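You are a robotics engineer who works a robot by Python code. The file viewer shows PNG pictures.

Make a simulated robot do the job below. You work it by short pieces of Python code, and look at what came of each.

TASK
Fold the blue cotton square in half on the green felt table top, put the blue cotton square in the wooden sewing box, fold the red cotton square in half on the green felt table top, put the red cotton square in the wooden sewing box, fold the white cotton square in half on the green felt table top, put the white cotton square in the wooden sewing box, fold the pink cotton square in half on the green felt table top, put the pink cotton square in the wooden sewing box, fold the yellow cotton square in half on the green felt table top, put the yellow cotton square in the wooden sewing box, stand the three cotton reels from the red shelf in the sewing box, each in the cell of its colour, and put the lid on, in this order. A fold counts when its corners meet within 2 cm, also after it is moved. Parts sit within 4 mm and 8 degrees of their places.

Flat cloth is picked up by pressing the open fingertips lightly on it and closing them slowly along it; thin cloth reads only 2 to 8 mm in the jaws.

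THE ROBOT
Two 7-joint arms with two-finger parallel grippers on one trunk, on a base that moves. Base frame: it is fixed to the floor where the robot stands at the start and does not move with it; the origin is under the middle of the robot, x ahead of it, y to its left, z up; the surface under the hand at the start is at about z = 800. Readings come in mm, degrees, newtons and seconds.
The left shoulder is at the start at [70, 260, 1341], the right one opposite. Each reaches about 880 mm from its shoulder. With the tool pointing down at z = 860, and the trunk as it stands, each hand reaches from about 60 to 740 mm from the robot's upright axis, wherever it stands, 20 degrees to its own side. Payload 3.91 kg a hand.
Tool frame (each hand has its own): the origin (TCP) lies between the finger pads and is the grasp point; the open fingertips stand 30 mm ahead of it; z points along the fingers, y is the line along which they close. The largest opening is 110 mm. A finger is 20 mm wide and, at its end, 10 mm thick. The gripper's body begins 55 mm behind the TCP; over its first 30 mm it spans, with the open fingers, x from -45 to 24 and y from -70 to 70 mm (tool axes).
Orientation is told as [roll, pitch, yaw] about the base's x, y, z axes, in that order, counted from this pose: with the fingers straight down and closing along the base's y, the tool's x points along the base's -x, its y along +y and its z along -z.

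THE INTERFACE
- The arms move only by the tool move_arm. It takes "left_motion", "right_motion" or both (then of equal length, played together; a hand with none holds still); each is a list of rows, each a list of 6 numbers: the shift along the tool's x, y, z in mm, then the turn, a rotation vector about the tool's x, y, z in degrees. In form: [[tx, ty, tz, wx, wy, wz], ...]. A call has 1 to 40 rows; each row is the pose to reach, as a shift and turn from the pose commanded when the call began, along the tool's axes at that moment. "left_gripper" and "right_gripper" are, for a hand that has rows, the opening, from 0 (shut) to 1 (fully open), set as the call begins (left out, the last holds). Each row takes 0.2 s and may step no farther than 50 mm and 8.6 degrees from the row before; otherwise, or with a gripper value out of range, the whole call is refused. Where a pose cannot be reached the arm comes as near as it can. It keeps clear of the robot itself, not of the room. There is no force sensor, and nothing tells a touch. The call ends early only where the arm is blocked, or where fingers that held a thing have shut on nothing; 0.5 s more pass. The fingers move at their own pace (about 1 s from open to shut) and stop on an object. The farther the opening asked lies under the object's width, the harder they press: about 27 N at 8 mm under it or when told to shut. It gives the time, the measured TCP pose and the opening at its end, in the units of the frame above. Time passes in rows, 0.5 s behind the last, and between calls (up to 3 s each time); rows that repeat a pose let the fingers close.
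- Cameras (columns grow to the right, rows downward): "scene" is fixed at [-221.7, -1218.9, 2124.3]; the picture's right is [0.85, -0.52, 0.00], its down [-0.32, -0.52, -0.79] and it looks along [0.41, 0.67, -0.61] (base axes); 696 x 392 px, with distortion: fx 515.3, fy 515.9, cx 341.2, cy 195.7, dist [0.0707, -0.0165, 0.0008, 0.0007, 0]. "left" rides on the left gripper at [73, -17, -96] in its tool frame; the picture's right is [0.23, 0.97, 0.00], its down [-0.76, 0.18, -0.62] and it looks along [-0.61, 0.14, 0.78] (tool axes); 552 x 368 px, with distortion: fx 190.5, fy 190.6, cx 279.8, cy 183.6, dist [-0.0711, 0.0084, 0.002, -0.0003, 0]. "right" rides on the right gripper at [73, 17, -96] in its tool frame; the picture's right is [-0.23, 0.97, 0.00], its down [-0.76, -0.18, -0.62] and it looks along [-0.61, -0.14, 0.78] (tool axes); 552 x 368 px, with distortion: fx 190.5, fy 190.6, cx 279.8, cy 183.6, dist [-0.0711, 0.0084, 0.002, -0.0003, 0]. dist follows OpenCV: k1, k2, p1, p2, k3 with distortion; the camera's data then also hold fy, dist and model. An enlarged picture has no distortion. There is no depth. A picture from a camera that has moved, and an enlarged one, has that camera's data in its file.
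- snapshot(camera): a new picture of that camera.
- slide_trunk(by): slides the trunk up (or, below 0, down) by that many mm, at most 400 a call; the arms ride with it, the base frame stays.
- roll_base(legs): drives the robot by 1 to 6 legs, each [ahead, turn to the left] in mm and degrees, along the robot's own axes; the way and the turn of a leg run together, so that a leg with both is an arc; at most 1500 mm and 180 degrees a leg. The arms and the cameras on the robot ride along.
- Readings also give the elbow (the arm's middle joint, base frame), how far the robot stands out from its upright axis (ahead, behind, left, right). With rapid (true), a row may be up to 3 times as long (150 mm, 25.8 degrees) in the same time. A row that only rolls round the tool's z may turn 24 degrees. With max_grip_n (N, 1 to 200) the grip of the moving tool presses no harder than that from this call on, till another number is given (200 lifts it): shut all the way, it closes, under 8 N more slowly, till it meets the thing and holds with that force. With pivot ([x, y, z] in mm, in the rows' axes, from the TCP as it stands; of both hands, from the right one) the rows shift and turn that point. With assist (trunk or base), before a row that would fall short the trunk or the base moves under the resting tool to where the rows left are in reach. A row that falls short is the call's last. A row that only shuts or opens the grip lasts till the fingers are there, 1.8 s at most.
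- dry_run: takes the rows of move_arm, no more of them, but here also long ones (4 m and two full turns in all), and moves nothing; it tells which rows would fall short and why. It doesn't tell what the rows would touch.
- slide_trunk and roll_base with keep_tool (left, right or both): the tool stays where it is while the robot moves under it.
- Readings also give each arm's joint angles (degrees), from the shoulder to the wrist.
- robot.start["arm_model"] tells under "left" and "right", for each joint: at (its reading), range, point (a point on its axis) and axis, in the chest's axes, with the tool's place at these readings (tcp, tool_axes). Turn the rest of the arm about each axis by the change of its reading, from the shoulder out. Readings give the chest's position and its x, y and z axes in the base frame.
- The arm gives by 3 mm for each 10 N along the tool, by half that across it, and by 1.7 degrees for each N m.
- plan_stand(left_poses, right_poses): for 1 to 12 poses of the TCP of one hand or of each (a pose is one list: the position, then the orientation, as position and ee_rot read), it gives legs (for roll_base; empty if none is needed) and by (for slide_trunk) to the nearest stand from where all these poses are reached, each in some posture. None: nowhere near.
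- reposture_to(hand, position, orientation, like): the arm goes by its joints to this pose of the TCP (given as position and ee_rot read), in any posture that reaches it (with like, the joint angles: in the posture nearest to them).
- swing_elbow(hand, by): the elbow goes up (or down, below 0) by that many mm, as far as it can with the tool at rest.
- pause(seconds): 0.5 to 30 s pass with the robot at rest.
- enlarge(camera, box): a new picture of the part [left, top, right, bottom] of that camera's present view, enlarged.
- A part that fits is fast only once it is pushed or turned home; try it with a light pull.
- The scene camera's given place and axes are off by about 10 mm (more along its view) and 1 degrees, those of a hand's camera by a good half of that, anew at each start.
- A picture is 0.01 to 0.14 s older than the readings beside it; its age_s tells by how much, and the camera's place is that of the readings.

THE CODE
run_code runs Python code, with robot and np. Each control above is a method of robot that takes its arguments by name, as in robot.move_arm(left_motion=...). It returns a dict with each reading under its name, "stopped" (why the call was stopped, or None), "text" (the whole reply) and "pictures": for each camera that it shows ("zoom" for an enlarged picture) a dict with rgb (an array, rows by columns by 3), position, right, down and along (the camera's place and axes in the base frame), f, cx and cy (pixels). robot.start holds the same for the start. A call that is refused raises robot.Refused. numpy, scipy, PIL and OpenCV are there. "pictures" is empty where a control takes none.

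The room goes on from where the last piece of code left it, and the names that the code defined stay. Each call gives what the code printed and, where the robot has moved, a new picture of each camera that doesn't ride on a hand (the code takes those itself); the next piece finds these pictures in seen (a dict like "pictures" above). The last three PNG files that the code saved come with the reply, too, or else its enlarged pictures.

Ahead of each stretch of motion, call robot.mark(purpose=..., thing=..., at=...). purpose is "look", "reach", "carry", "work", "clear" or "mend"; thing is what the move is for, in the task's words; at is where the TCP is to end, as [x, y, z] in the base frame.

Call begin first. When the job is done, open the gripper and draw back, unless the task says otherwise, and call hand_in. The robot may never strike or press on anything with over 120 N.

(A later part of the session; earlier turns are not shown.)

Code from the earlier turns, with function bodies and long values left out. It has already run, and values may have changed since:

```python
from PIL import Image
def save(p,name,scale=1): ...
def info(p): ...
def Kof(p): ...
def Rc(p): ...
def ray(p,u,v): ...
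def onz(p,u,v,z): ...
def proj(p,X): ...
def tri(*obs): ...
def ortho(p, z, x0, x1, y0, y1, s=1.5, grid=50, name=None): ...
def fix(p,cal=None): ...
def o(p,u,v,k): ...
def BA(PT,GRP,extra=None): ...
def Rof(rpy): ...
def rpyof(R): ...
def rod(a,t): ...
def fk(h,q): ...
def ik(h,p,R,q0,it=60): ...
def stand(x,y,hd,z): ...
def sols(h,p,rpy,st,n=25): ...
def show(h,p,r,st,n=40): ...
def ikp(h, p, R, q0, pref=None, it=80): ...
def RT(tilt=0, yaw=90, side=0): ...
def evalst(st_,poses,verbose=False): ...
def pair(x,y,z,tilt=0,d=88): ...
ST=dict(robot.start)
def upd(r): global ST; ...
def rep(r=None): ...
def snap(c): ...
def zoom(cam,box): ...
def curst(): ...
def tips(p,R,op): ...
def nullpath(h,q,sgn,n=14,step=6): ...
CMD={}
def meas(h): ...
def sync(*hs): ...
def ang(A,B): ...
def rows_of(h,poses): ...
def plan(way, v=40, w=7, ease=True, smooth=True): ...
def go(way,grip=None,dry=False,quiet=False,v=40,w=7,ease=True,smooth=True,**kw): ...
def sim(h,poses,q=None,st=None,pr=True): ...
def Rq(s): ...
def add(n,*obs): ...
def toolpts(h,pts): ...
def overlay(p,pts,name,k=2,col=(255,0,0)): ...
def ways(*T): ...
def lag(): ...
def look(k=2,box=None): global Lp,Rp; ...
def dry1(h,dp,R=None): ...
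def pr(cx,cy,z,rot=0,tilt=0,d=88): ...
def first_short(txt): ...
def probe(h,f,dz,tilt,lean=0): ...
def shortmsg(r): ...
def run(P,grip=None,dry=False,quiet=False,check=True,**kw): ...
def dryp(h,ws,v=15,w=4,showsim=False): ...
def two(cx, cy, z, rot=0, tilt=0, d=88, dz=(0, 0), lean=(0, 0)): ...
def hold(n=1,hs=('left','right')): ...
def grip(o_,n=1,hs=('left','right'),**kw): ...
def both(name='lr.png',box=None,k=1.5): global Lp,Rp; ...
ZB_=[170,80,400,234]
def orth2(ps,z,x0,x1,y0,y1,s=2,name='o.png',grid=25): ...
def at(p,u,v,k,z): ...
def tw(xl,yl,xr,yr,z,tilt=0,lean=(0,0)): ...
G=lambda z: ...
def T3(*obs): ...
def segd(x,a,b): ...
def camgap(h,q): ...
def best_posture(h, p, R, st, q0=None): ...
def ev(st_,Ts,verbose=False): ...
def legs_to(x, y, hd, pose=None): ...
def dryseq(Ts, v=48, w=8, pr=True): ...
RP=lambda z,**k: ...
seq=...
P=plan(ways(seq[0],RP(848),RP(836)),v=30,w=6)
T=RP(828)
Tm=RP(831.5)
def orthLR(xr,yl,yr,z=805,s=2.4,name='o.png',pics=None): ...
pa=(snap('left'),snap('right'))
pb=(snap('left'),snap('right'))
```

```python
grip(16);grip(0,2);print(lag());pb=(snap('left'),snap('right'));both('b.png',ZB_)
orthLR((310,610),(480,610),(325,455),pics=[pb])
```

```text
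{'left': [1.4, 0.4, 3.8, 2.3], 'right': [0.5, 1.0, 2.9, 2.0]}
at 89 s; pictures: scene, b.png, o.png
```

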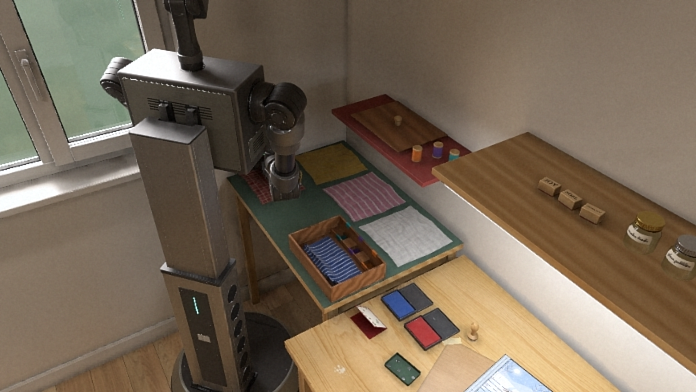

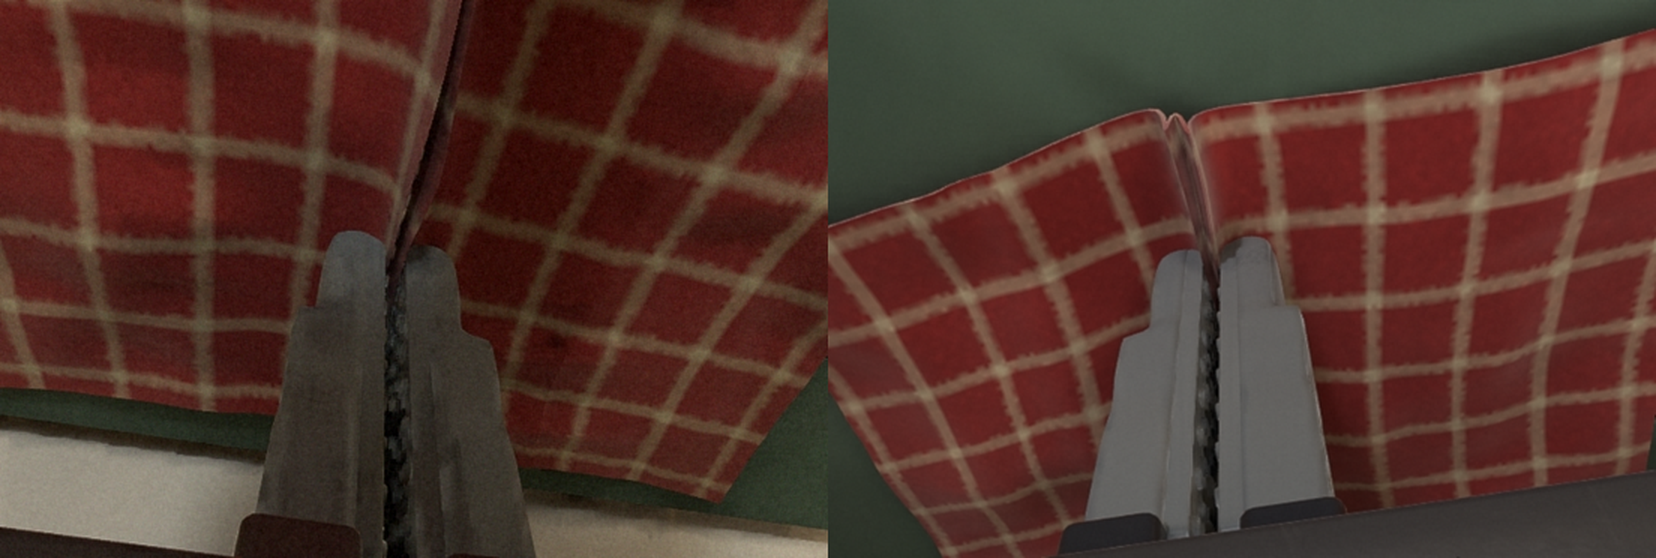

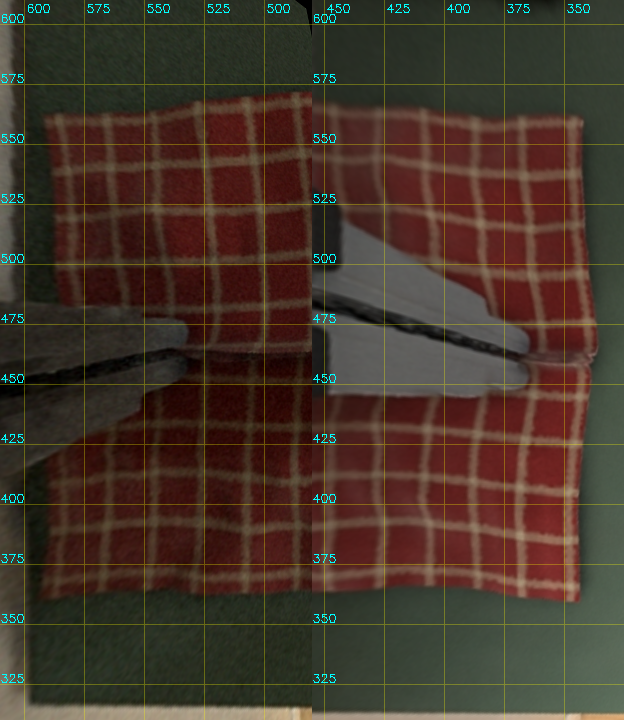

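```python
robot.mark(purpose='work',thing='red cotton square',at=[378,527,836])
go(ways(two(470,455,870,0,3,82.5,lean=(6,5)),two(490,445,943,0,10,82.5,lean=(12,15))),v=24,w=5,quiet=True);print(lag());both('a.png')
assert min(ST['left_opening'],ST['right_opening'])>1
go(ways(two(472,445,930,0,10,82.5,lean=(12,15)),two(436,445,903,0,8,82.5,lean=(9,11)),two(402,445,870,0,6,82.5,lean=(6,6)),two(386,445,845,0,5,82.5,lean=(4,3)),two(378,445,836,0,4,82.5,lean=(3,2))),v=16,w=4);print(lag())
both('b.png');orthLR((320,520),(460,600),(310,450),s=3)
```

```text
{'left': [0.8, 0.3, -0.1, 2.3], 'right': [0.7, 0.6, 0.1, 2.0]}
t 94.1 stopped None base [101.6, 126.2, 41.1] chest [100.3, 127.3, 1424.8]
  left [377.9, 525.4, 839.2] [-4.3, -2.9, 90.3] open 2.3 q [ 10.  -2. -21.  80.   1. -85.  70.] elb [73.0, 411.0, 1058.0]
  right [376.4, 361.6, 836.0] [-4.0, -2.0, 90.2] open 2.0 q [  7.  -3. -51.  84.  20. -88. -18.] elb [344.0, 50.0, 1052.9]
{'left': [2.0, -0.5, 3.3, 2.3], 'right': [0.5, 0.1, 0.1, 2.0]}
at 94 s; pictures: scene, a.png, b.png, o.png
```

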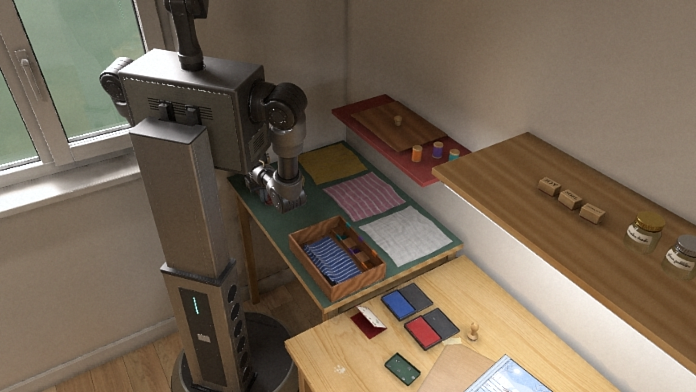

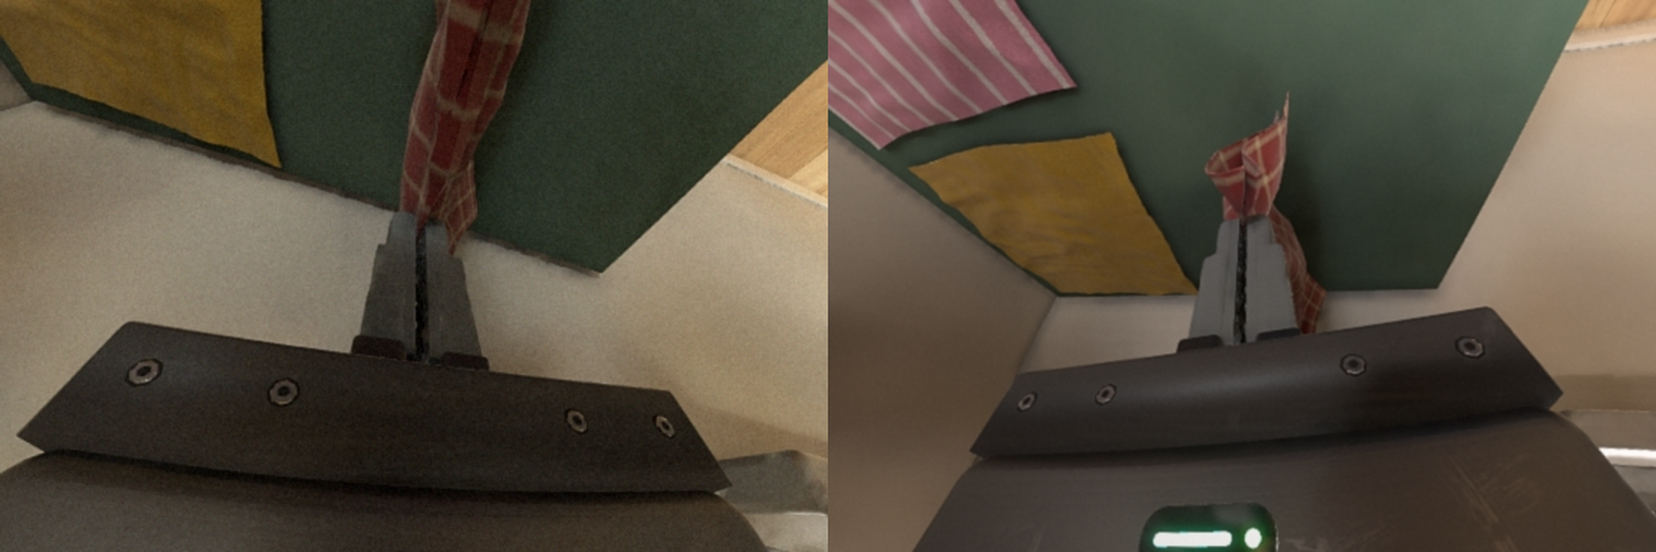

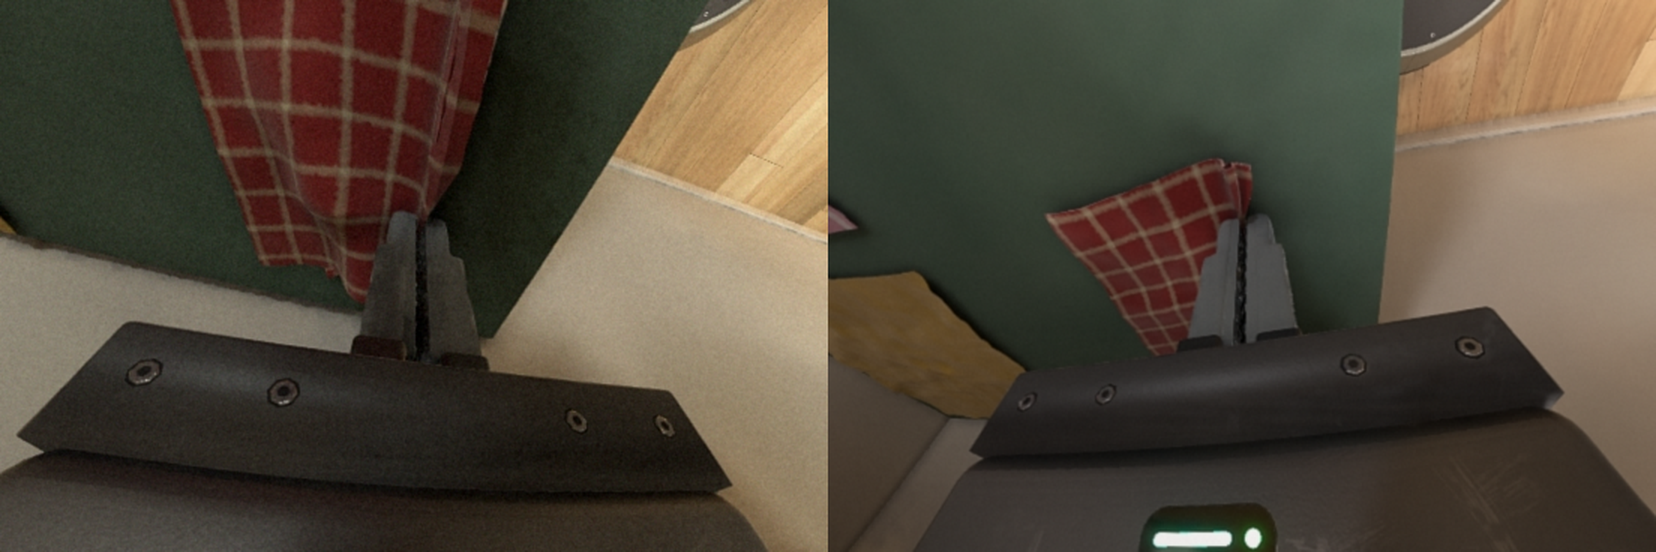

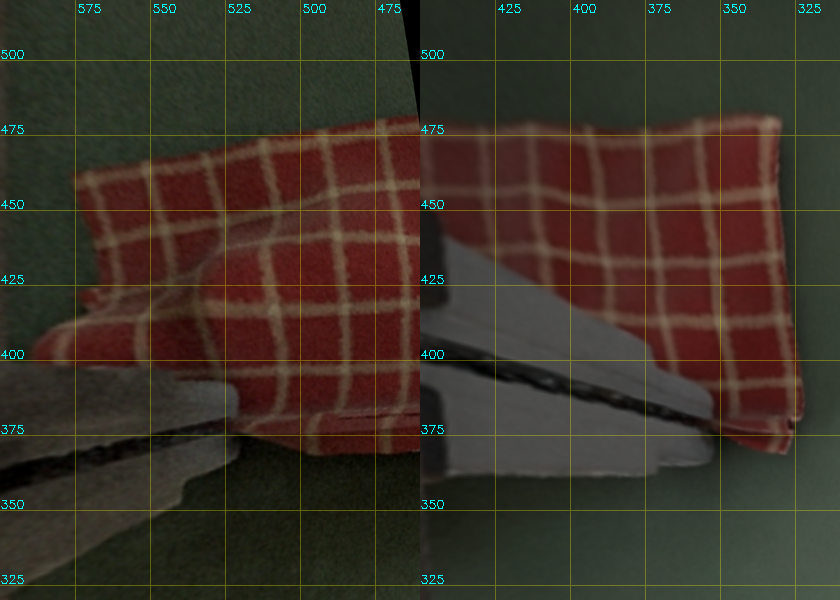

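```python
a=zoom('left',[140,100,300,215]);save(a,'a.png',2);s=zoom('scene',[235,160,325,225]);save(s,'b.png',1.5)
```

```text
at 94 s; pictures: a.png, b.png
```

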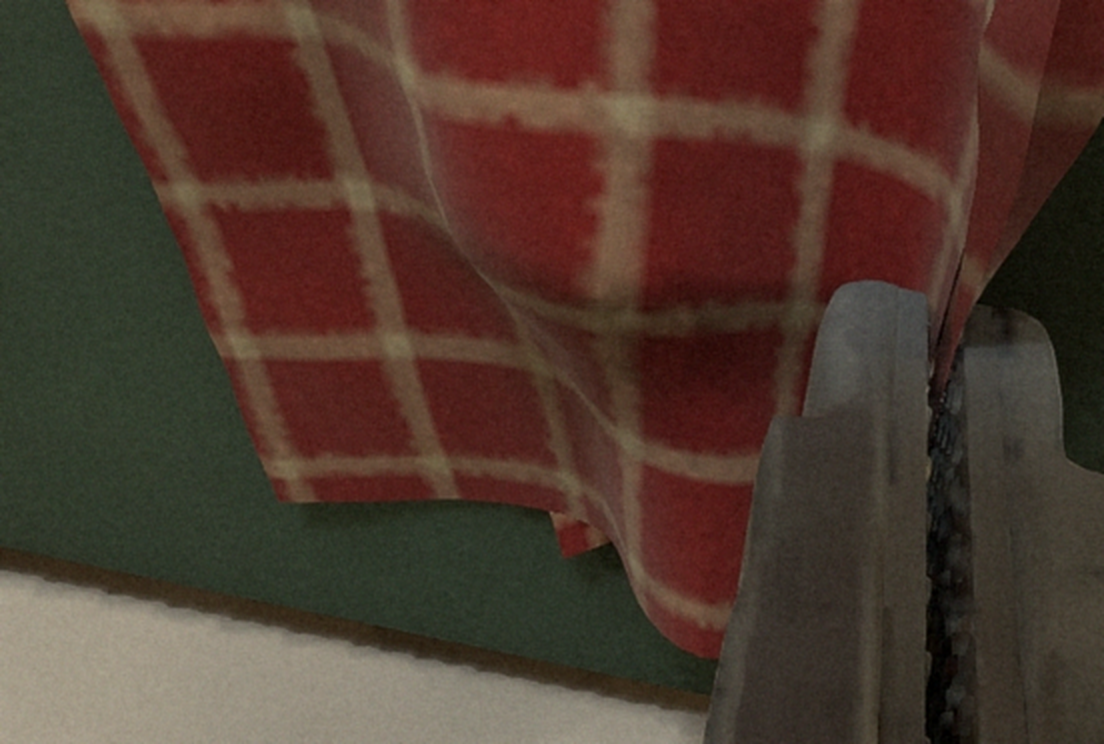

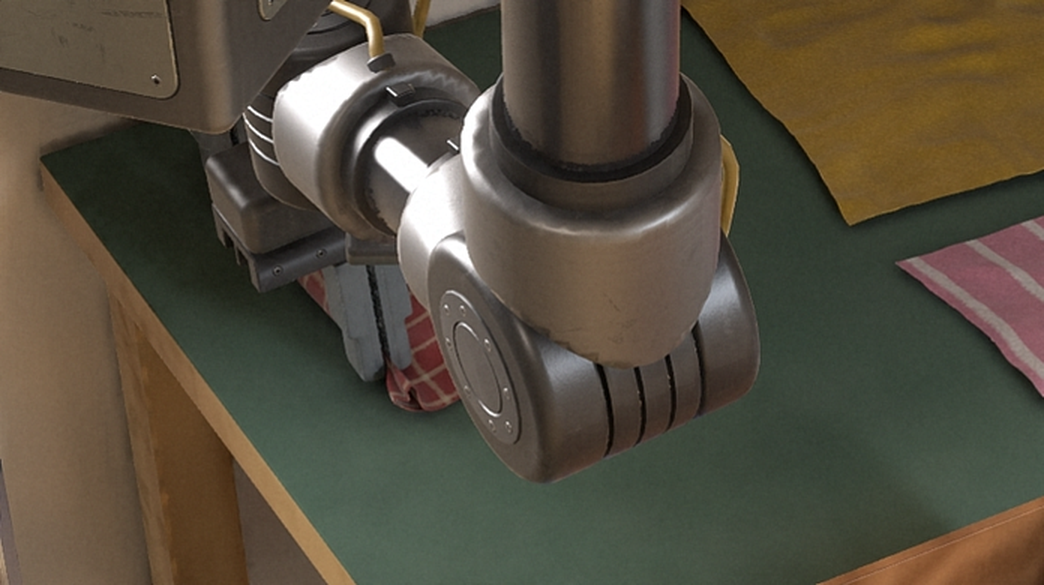

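```python
robot.mark(purpose='mend',thing='red cotton square',at=[378,520,836])
CY=438
up=[two(400,442,875,0,6,82.5,lean=(2,5)),two(460,CY,935,3,10,82.5,lean=(0,8)),two(535,CY,960,4,12,82.5,lean=(0,8))]
def laypath(x0,x1,cy,zf,rot=(0,0),d=82.5,tilt=(12,4),leanR=(8,2),leanL=(0,0),L=100):
    # x0: start, x1: end of the fingertips; zf: height of the surface
    pts=[(0.0,L+22),(0.18,L+8),(0.38,L-10),(0.58,L-38),(0.76,L-68),(0.9,14),(1.0,6)]
    f=lambda a,s:a[0]+(a[1]-a[0])*s
    return [two(x0+(x1-x0)*s,cy,zf+30+hh,f(rot,s),f(tilt,s),d,lean=(f(leanL,s),f(leanR,s))) for s,hh in pts]
dn=laypath(535,378,CY,801,rot=(4,0))
if dryseq(up+dn):
    go(ways(*up),v=24,w=5,quiet=True);print(lag());both('a.png');s=zoom('scene',[255,150,345,215]);save(s,'b.png',1.5)
```

```text
DRY every row is in reach
left elb ymax 506.0 elb zmin 1059.0 end q [ 24.   7. -29.  69. -69. -71. 144.]
right elb ymax 42.0 elb zmin 1052.0 end q [  6.  -2. -52.  86.  21. -89. -19.]
{'left': [2.0, 0.6, -0.8, 2.3], 'right': [1.4, 0.2, -0.5, 2.0]}
at 98 s; pictures: scene, a.png, b.png
```

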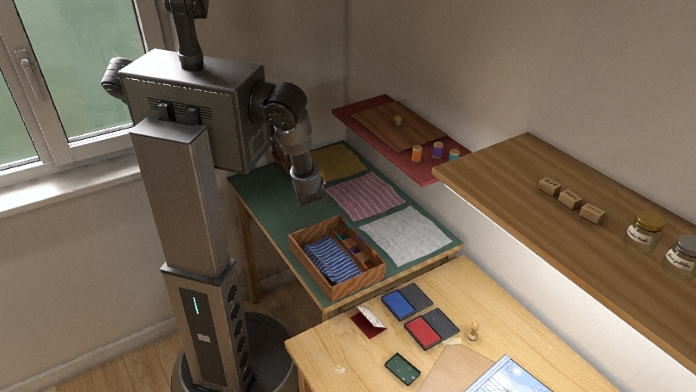

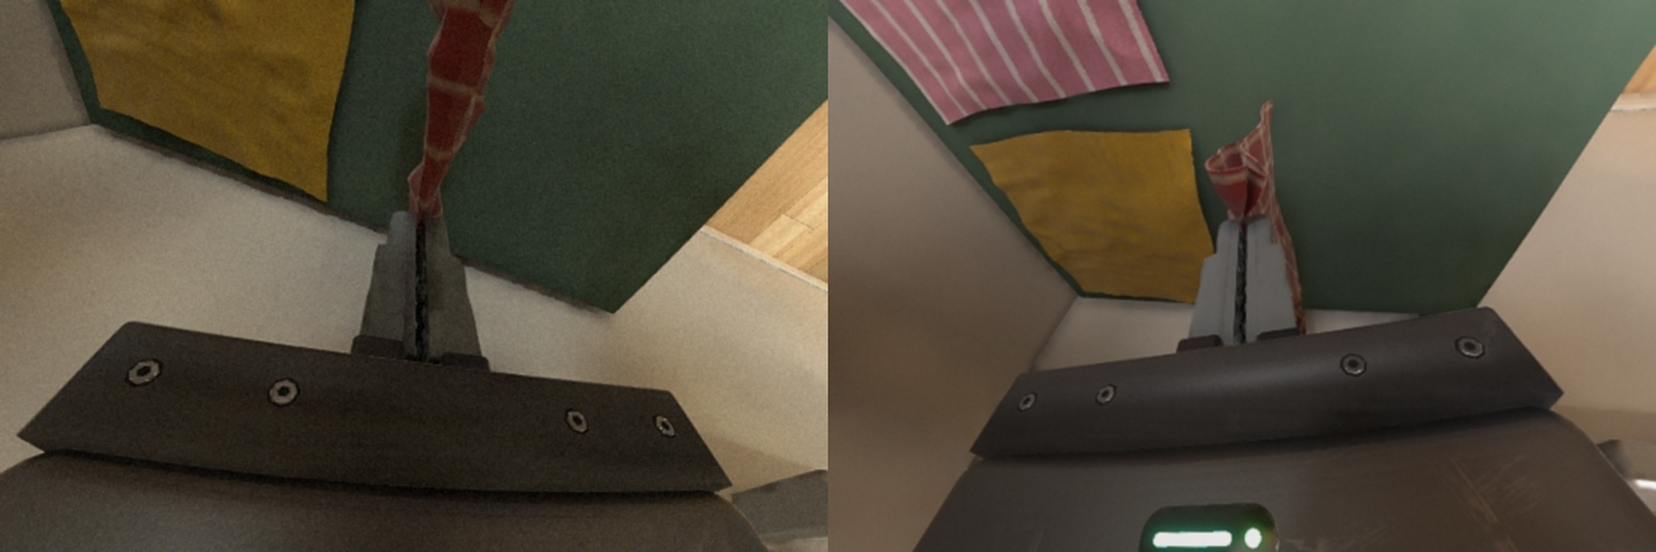

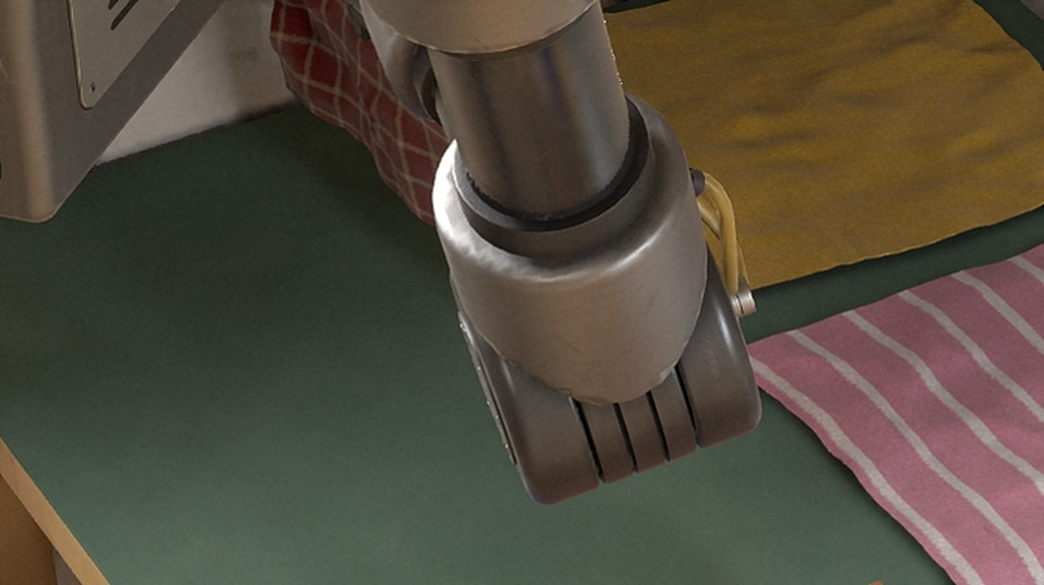

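```python
rep()
go(ways(*dn[1:]),v=16,w=4);print(lag())
both('b.png');orthLR((320,520),(455,595),(300,440),s=3);a=zoom('left',[140,100,300,215]);save(a,'a.png',1.5)
```

```text
t 97.8 stopped None base [101.5, 126.2, 41.1] chest [101.0, 128.7, 1424.4]
  left [525.0, 520.5, 958.5] [-11.6, 0.0, 94.1] open 2.3 q [ 34. -10. -14.  63. -58. -86. 129.] elb [209.0, 469.0, 1135.0]
  right [536.3, 351.3, 958.6] [-12.1, -8.0, 95.7] open 2.0 q [  13.    6.  -37.  103.   20. -100.  -37.] elb [419.0, 36.0, 1062.0]
t 101.8 stopped None base [101.6, 126.2, 41.1] chest [100.6, 128.8, 1424.7]
  left [376.5, 521.3, 836.5] [-3.9, 0.0, 90.1] open 2.3 q [ 18.   2. -19.  72. -60. -79. 127.] elb [92.0, 470.0, 1074.0]
  right [376.5, 354.8, 836.1] [-4.2, -2.0, 90.2] open 2.0 q [  6.  -2. -52.  86.  23. -89. -20.] elb [345.0, 43.0, 1051.0]
{'left': [0.6, 0.8, -0.4, 2.3], 'right': [0.6, 0.3, -0.8, 2.0]}
at 102 s; pictures: scene, b.png, o.png, a.png
```

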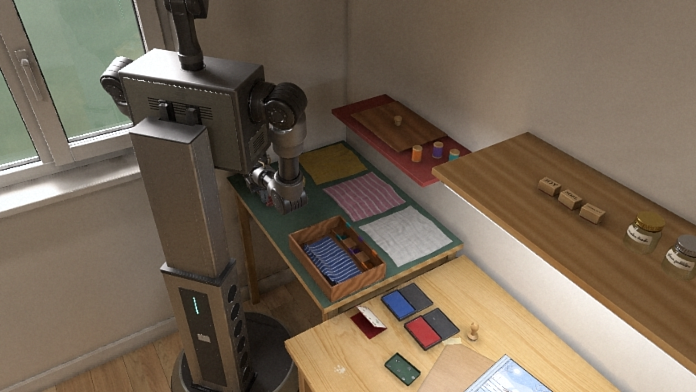

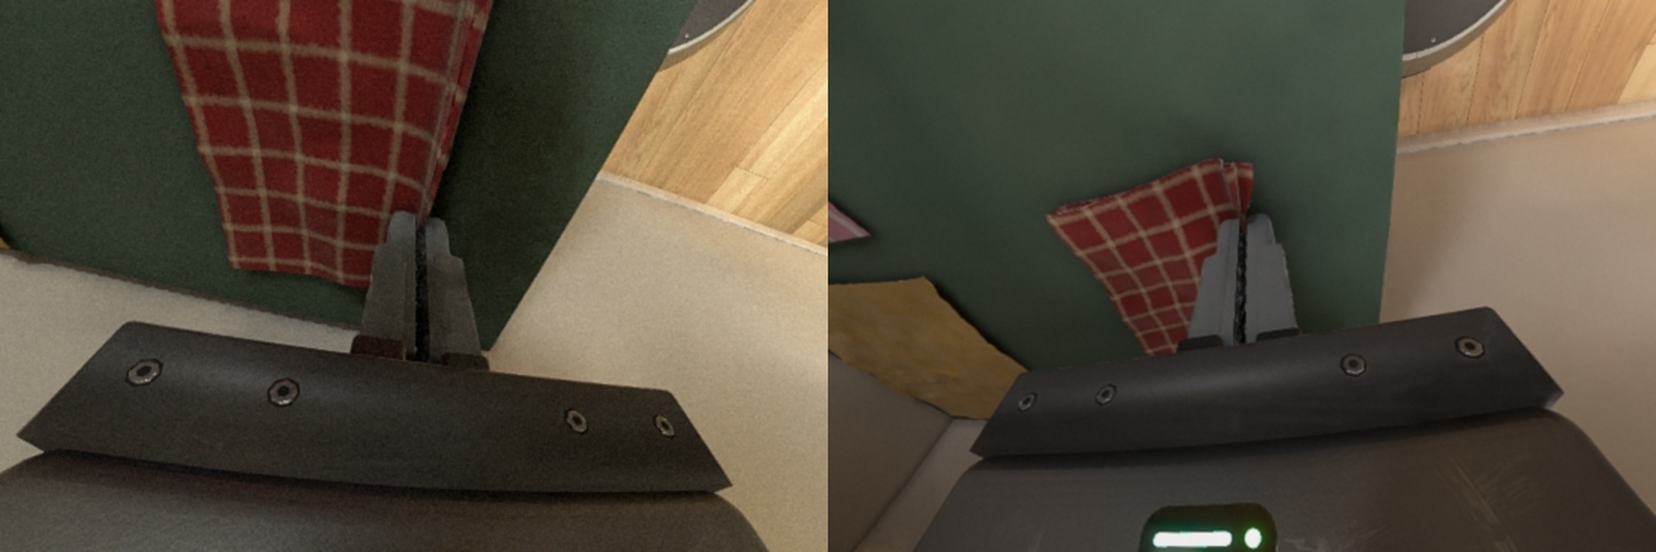

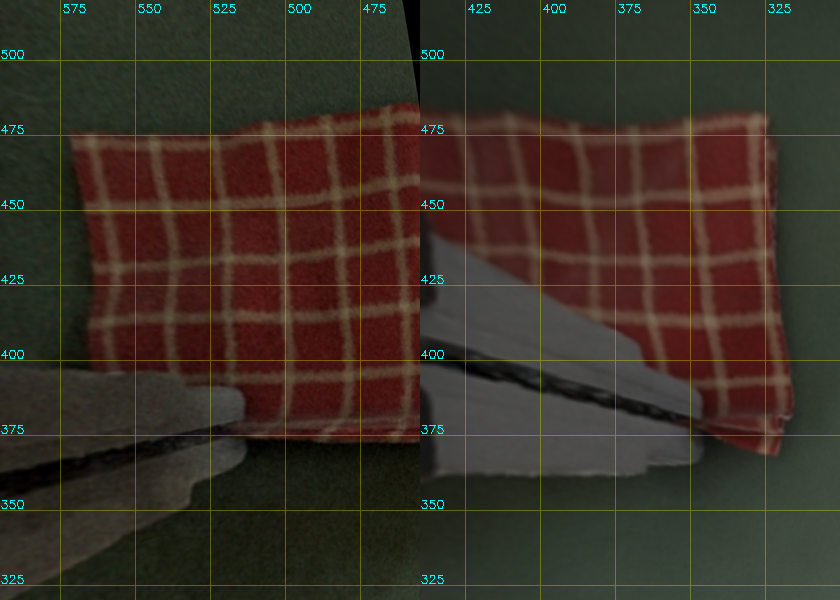

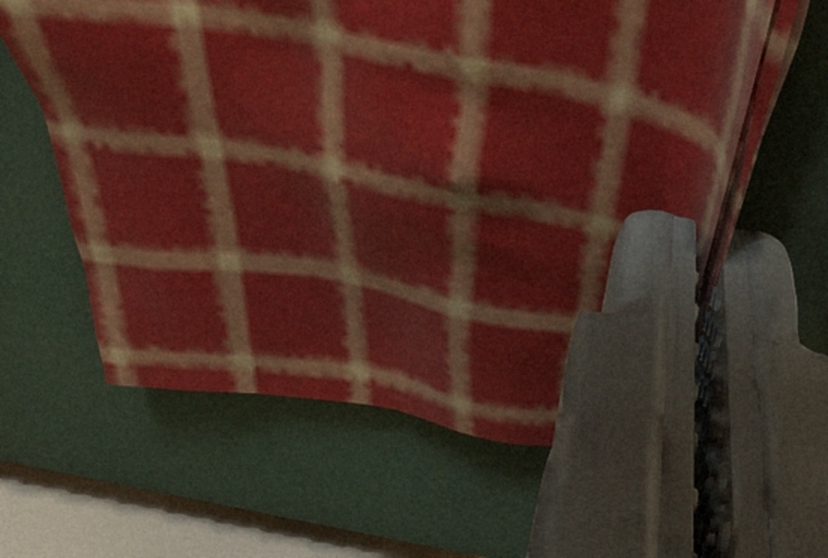

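```python
robot.mark(purpose='clear',thing='red cotton square',at=[370,520,865])
T0=dn[-1]
run(ways(T0,two(377,CY,843,0,4,82.5,lean=(0,2)),two(374,CY+1,856,0,3,82.5,lean=(0,4)),two(372,CY+2,865,0,3,82.5,lean=(0,5))),grip={'left':40,'right':40});print(lag())
def endsview(xr,yl,yr,z=805,s=3.2):
    global Lz,Rz_
    Lz=zoom('left',[120,20,400,230]);Rz_=zoom('right',[120,40,400,230])
    Image.fromarray(np.hstack([Lz['rgb'],Rz_['rgb']])).resize((1656,558),Image.LANCZOS).save('b.png')
    orthLR(xr,yl,yr,z,s,pics=[(Lz,Rz_)])
endsview((320,520),(455,595),(300,440));s=zoom('scene',[235,160,325,225]);save(s,'a.png',1.5)
```

```text
t 103.5 stopped None base [101.6, 126.2, 41.1] chest [100.6, 128.5, 1424.6]
  left [371.1, 523.3, 864.6] [-3.0, 0.0, 90.0] open 40.2 q [ 16.  -4.  -6.  76. -70. -90. 126.] elb [105.0, 440.0, 1072.0]
  right [371.8, 355.1, 864.5] [-2.9, -5.1, 90.2] open 40.2 q [  5.  -0. -52.  93.  23. -91. -20.] elb [345.0, 32.0, 1050.0]
{'left': [0.7, 0.8, -0.4, 40.2], 'right': [1.4, 0.2, -0.3, 40.2]}
at 103 s; pictures: scene, b.png, o.png, a.png
```

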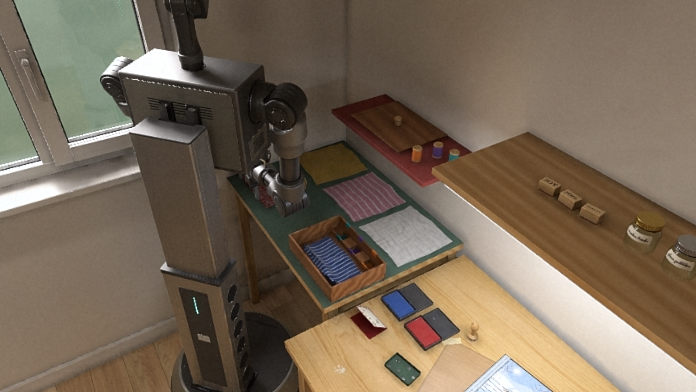

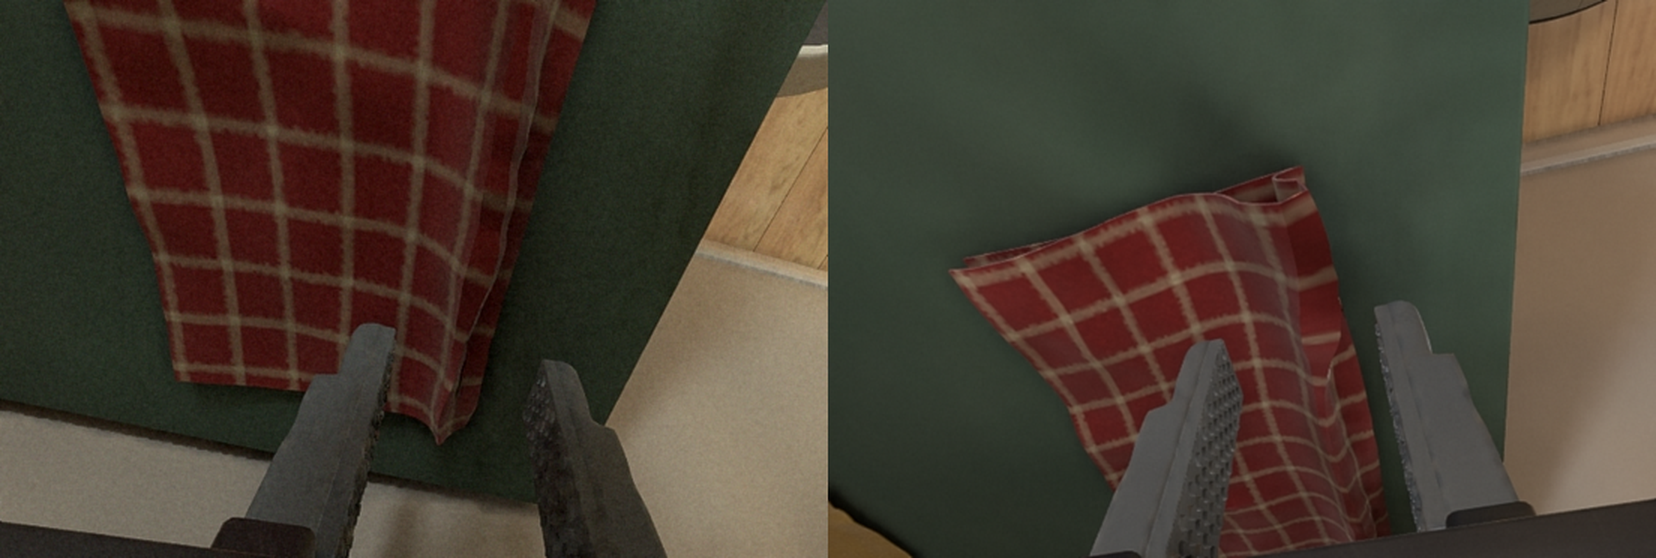

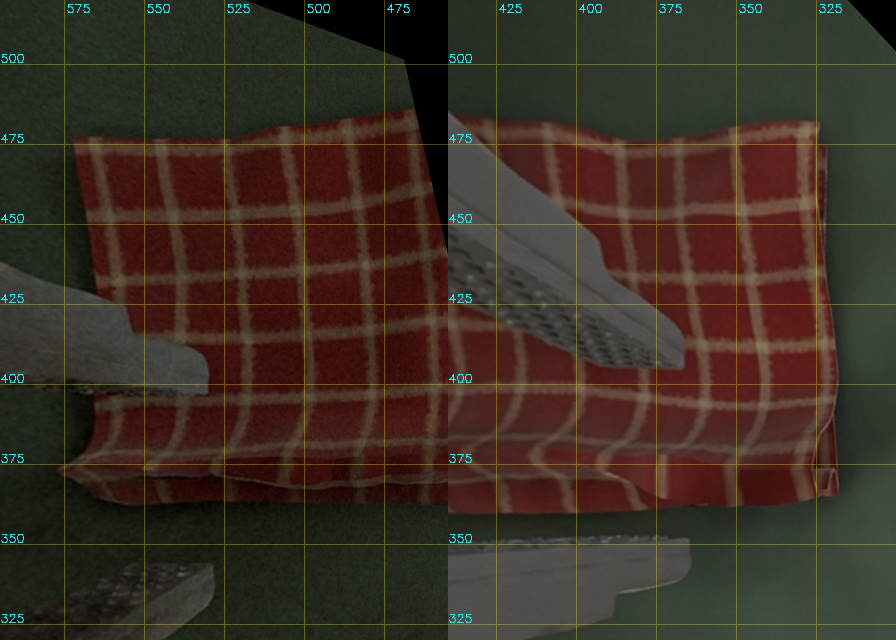

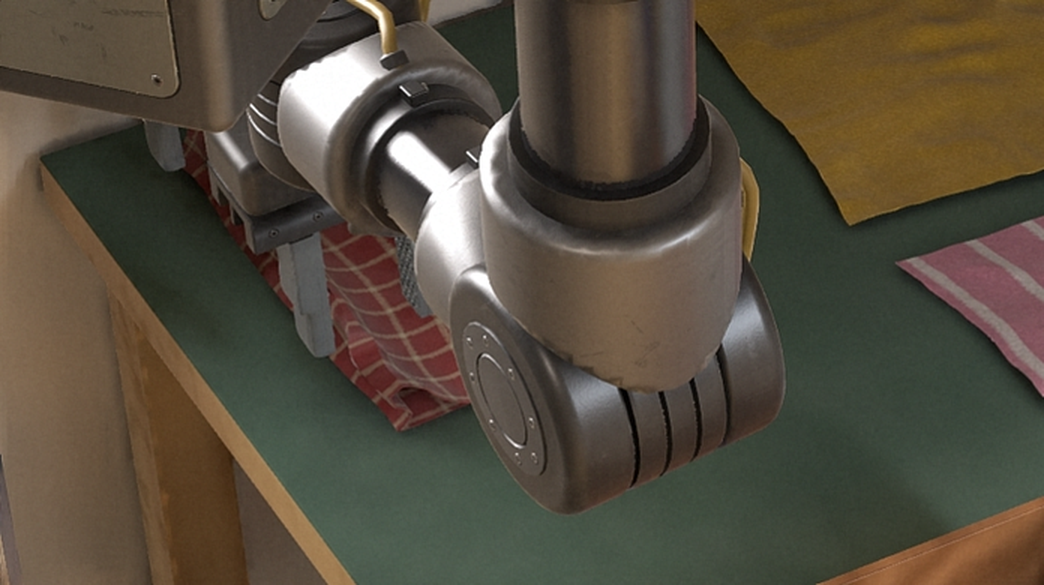

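```python
c,Rs=curst()
for sg in (-1,1):
    for q,e in nullpath('left',ST['left_joint angles'],sg,6,18): print(sg,q.round(0),(Rs@e+c).round(0),(Rs@fk('left',q)[2][4]+c).round(0))
print((fk('left',ST['left_joint angles'])[2]@Rs.T+c).round(0))
G=lambda z: two(371,446,z,0,0,89.5)
lift=[two(400,440,880,5,5,89.5,lean=(0,5)),two(430,430,950,22,14,89.5,lean=(0,6)),two(440,425,1015,41,20,89.5)]
dryseq([G(850),G(828.5)]+lift)
```

```text
-1 [ 14.  -5.  -6.  79. -58. -92. 114.] [  97.  425. 1066.] [ 291.  555. 1048.]
-1 [ 12.  -5.  -7.  81. -45. -92. 103.] [  89.  415. 1062.] [ 286.  540. 1047.]
-1 [ 10.  -5. -10.  83. -32. -92.  91.] [  82.  408. 1060.] [ 284.  525. 1047.]
-1 [ 10.  -4. -13.  85. -18. -92.  81.] [  77.  404. 1058.] [ 285.  510. 1047.]
-1 [  9.  -4. -16.  85.  -4. -92.  70.] [  75.  402. 1057.] [ 289.  496. 1047.]
-1 [  9.  -4. -20.  85.  10. -92.  59.] [  76.  401. 1058.] [ 295.  483. 1048.]
1 [ 19.  -2.  -9.  73. -80. -87. 139.] [ 112.  459. 1078.] [ 310.  581. 1056.]
1 [ 20.  -1. -11.  72. -82. -86. 142.] [ 113.  465. 1080.] [ 313.  584. 1057.]
1 [ 20.  -1. -11.  72. -82. -86. 142.] [ 113.  465. 1080.] [ 313.  584. 1057.]
1 [ 20.  -1. -11.  72. -82. -86. 142.] [ 113.  465. 1080.] [ 313.  584. 1057.]
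1 [ 20.  -1. -11.  72. -82. -86. 142.] [ 113.  465. 1080.] [ 313.  584. 1057.]
1 [ 20.  -1. -11.  72. -82. -86. 142.] [ 113.  465. 1080.] [ 313.  584. 1057.]
[[  31.  316. 1425.]
 [ -16.  371. 1425.]
 [  13.  386. 1316.]
 [ 105.  439. 1072.]
 [ 299.  569. 1051.]
 [ 361.  523. 1054.]
 [ 364.  523.  999.]]
DRY every row is in reach
left elb ymax 479.0 elb zmin 1053.0 end q [   7.   -3.  -23.  116.  -27. -107.  139.]
right elb ymax 53.0 elb zmin 1050.0 end q [  14.    9.  -44.  116.    7. -106.  -53.]
at 103 s; pictures: scene
```

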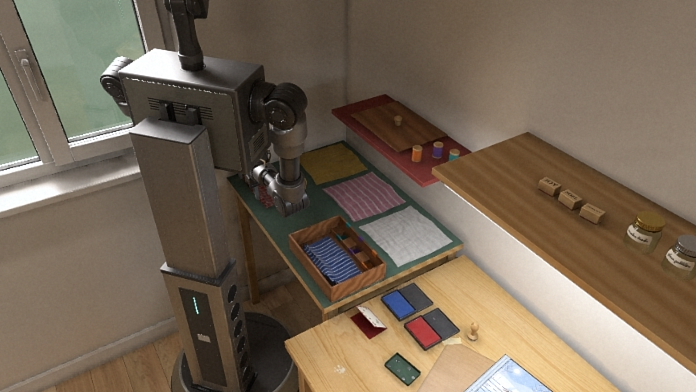

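```python
for q in ([34,-10,-14,63,-58,-86,129],[18,2,-19,72,-60,-79,127]): print((Rs@fk('left',q)[2][4]+c).round(0))
robot.mark(purpose='reach',thing='red cotton square',at=[371,535,828])
upd(robot.swing_elbow(hand='left',by=-16));print(ST['text'][-200:]);rep()
def joints(h): c,Rs=curst();return (fk(h,ST[h+'_joint angles'])[2]@Rs.T+c).round(0)
print(joints('left')[3:6])
def dryseq(Ts):
    W=ways(*Ts);r=robot.dry_run(**{h+'_motion':rows_of(h,W[h]) for h in W});print('DRY',r['text'][:600])
    for h in W:
        P=plan({h:W[h]},v=20,w=4,ease=False,smooth=False)[h];o_=sim(h,P,pr=False);A=np.array([x[1] for x in o_]);Q=np.array([x[0] for x in o_])
        print(h,'ymax elb,j5,j6',A[:,3:6,1].max(0).round(0),'elb zmin',A[:,3,2].min().round(0),'j5 range',Q[:,4].min().round(0),Q[:,4].max().round(0),'end q',Q[-1].round(0))
    return 'every row' in r['text']
dryseq([G(850),G(828.5)]+lift)
```

```text
[ 422.  561. 1136.]
[ 302.  563. 1037.]
 y, heading: [101.6, 126.2, 41.1]
stands out: [520.0, 280.0, 320.0, 330.0]
chest position: [100.5, 128.3, 1423.9]
chest axes: [[0.7574, 0.6529, 0.0001], [-0.6529, 0.7574, 0.0001], [0.0, -0.0001, 1.0]]
t 104.6 stopped None base [101.6, 126.2, 41.1] chest [100.5, 128.3, 1423.9]
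  left [371.5, 522.9, 864.7] [-2.9, 0.1, 90.0] open 40.2 q [ 11.  -5.  -9.  83. -37. -92.  96.] elb [85.0, 410.0, 1060.0]
  right [371.7, 355.2, 864.4] [-2.9, -5.0, 90.2] open 40.2 q [  5.  -0. -52.  93.  23. -92. -20.] elb [345.0, 33.0, 1049.0]
[[  85.  409. 1060.]
 [ 285.  531. 1047.]
 [ 362.  523. 1054.]]
DRY every row is in reach
left ymax elb,j5,j6 [438. 545. 536.] elb zmin 1052.0 j5 range -36.0 -13.0 end q [   9.    3.  -31.  116.  -13. -106.  134.]
right ymax elb,j5,j6 [ 53. 285. 356.] elb zmin 1049.0 j5 range 8.0 22.0 end q [  14.    8.  -44.  116.    8. -106.  -53.]
at 105 s; pictures: scene
```

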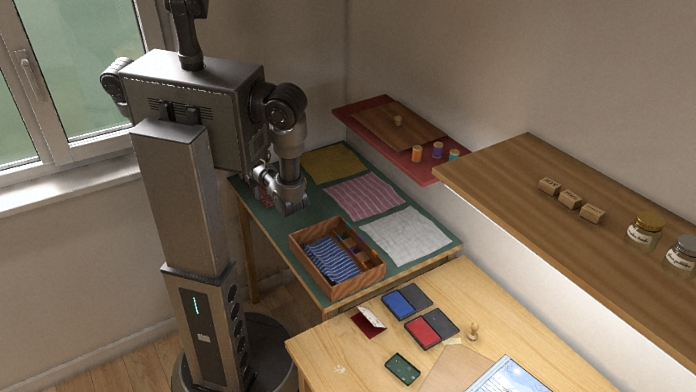

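```python
run(ways(two(371,444,856,0,2,87,lean=(0,3)),G(845),G(836),G(831),G(828.5)),grip={'left':32,'right':32},quiet=True);print(lag())
pa=(snap('left'),snap('right'))
grip(22);grip(13);grip(0,2);print(lag())
endsview((330,510),(480,595),(300,415),s=3.5)
```

```text
{'left': [0.2, 0.4, 3.0, 32.4], 'right': [0.3, -0.2, 2.6, 32.0]}
{'left': [0.5, 0.3, 3.3, 8.6], 'right': [-0.6, 0.9, 2.8, 2.3]}
at 113 s; pictures: scene, b.png, o.png
```

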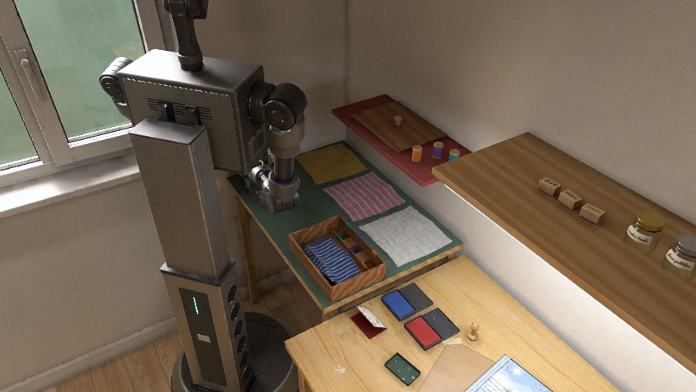

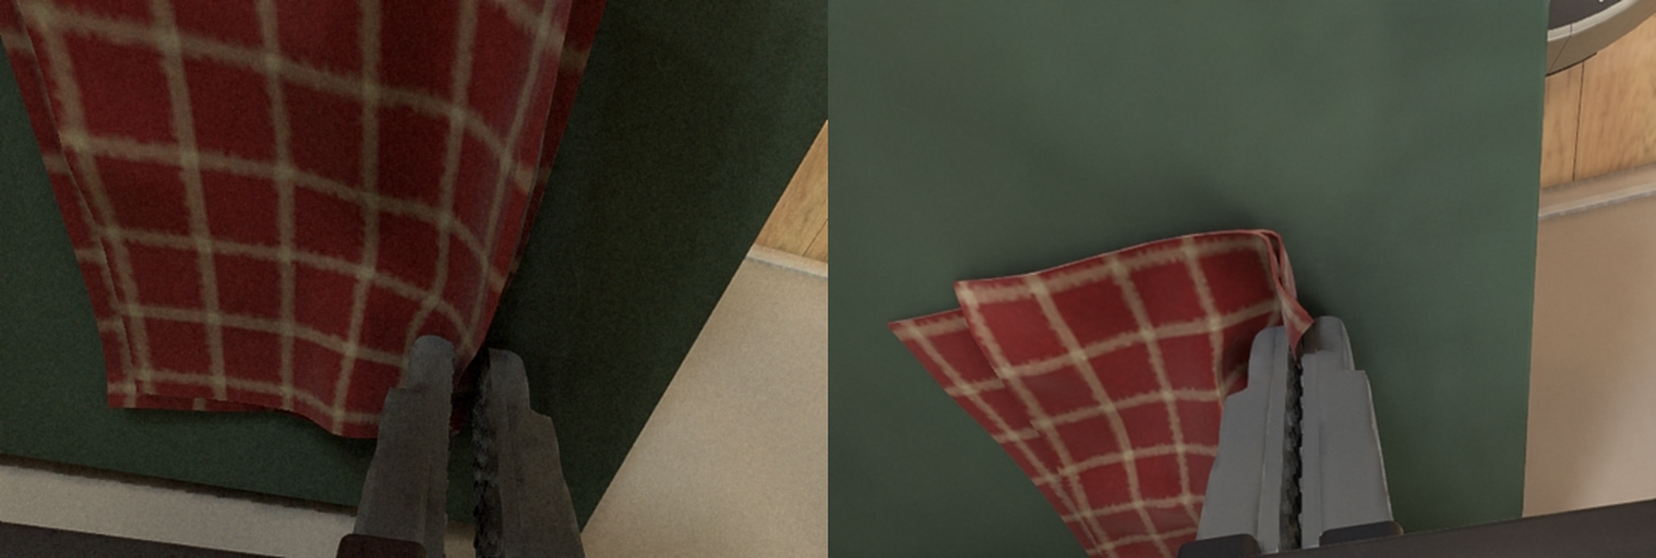

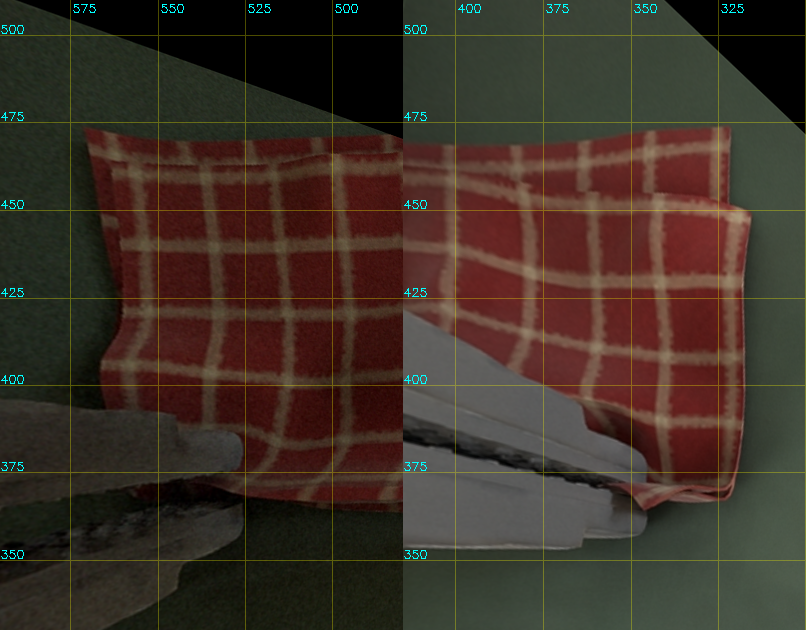

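```python
robot.mark(purpose='mend',thing='red cotton square',at=[384,356,828])
grip(16,hs=('right',));grip(28,hs=('right',));print(lag())
endsview((330,510),(480,595),(300,415),s=3.5)
```

```text
{'left': [0.5, 0.2, 3.3, 8.6], 'right': [-0.7, 0.7, 2.7, 27.3]}
at 114 s; pictures: scene, b.png, o.png
```

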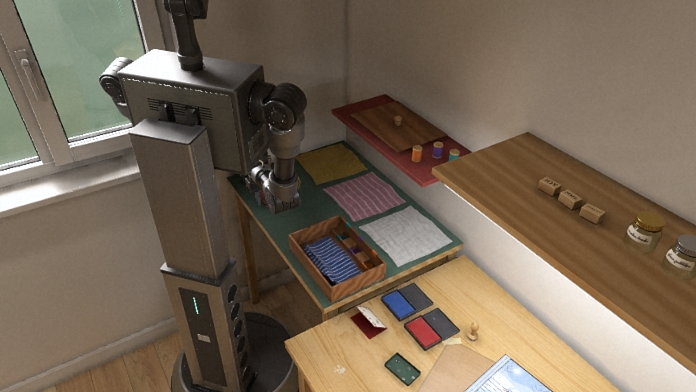

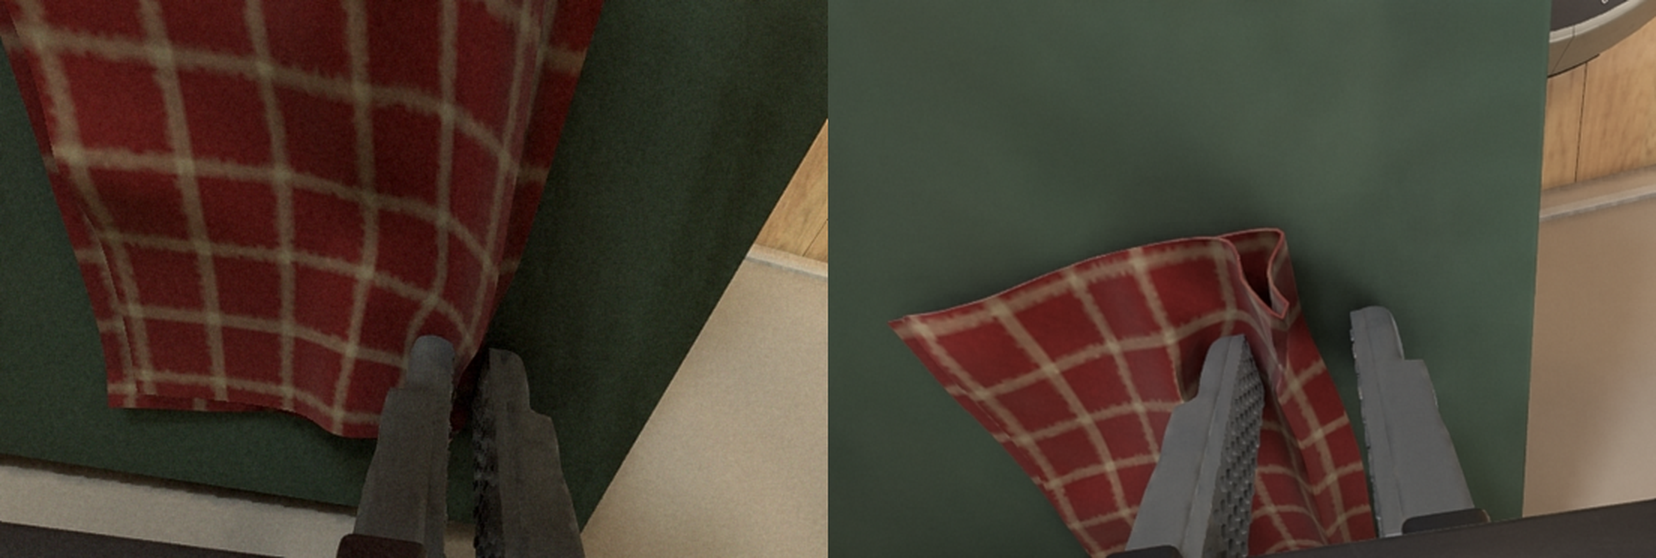

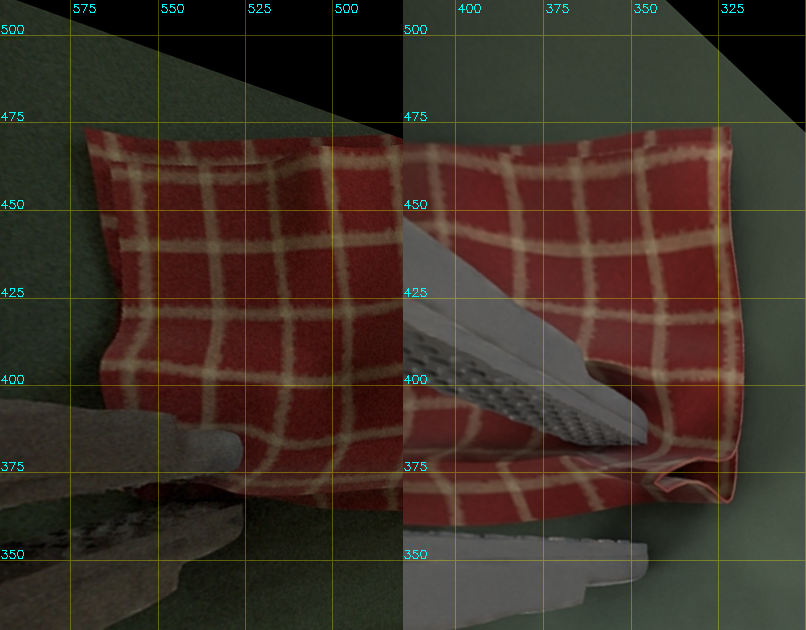

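```python
def close_keep(steps,hs=('left','right'),frac=1.0):
    # close in steps; the hand shifts toward its far finger so that this finger stays (frac 1) or draws in (frac 0)
    prev={h:ST[h+'_opening'] for h in hs}
    for s_ in steps:
        P={}
        for h in hs:
            fr=frac[h] if isinstance(frac,dict) else frac
            p,R=CMD[h];dvec=R[:,1]*np.sign(R[0,1]);dl=(prev[h]-max(s_,3))/2*fr;prev[h]=s_
            P[h]=[(p+dvec*dl,R)]*(2 if s_==0 else 1)
        run(P,grip={h:s_ for h in hs},quiet=True,check=False)
close_keep([20,13,0],hs=('right',),frac=0.9);print(lag());rep()
endsview((330,510),(480,595),(300,415),s=3.5)
```

```text
{'left': [0.5, 0.2, 3.3, 8.6], 'right': [-0.3, 1.0, 2.8, 2.0]}
t 116.7 stopped None base [101.6, 126.2, 41.1] chest [99.2, 127.1, 1424.0]
  left [371.5, 535.7, 831.8] [-0.1, -0.2, 90.2] open 8.6 q [ 15.  -2. -14.  73. -34. -87.  97.] elb [91.0, 439.0, 1066.0]
  right [381.6, 357.5, 831.3] [-0.1, -0.2, 90.2] open 2.0 q [  5.  -5. -44.  82.  20. -90. -25.] elb [330.0, 56.0, 1053.0]
at 117 s; pictures: scene, b.png, o.png
```

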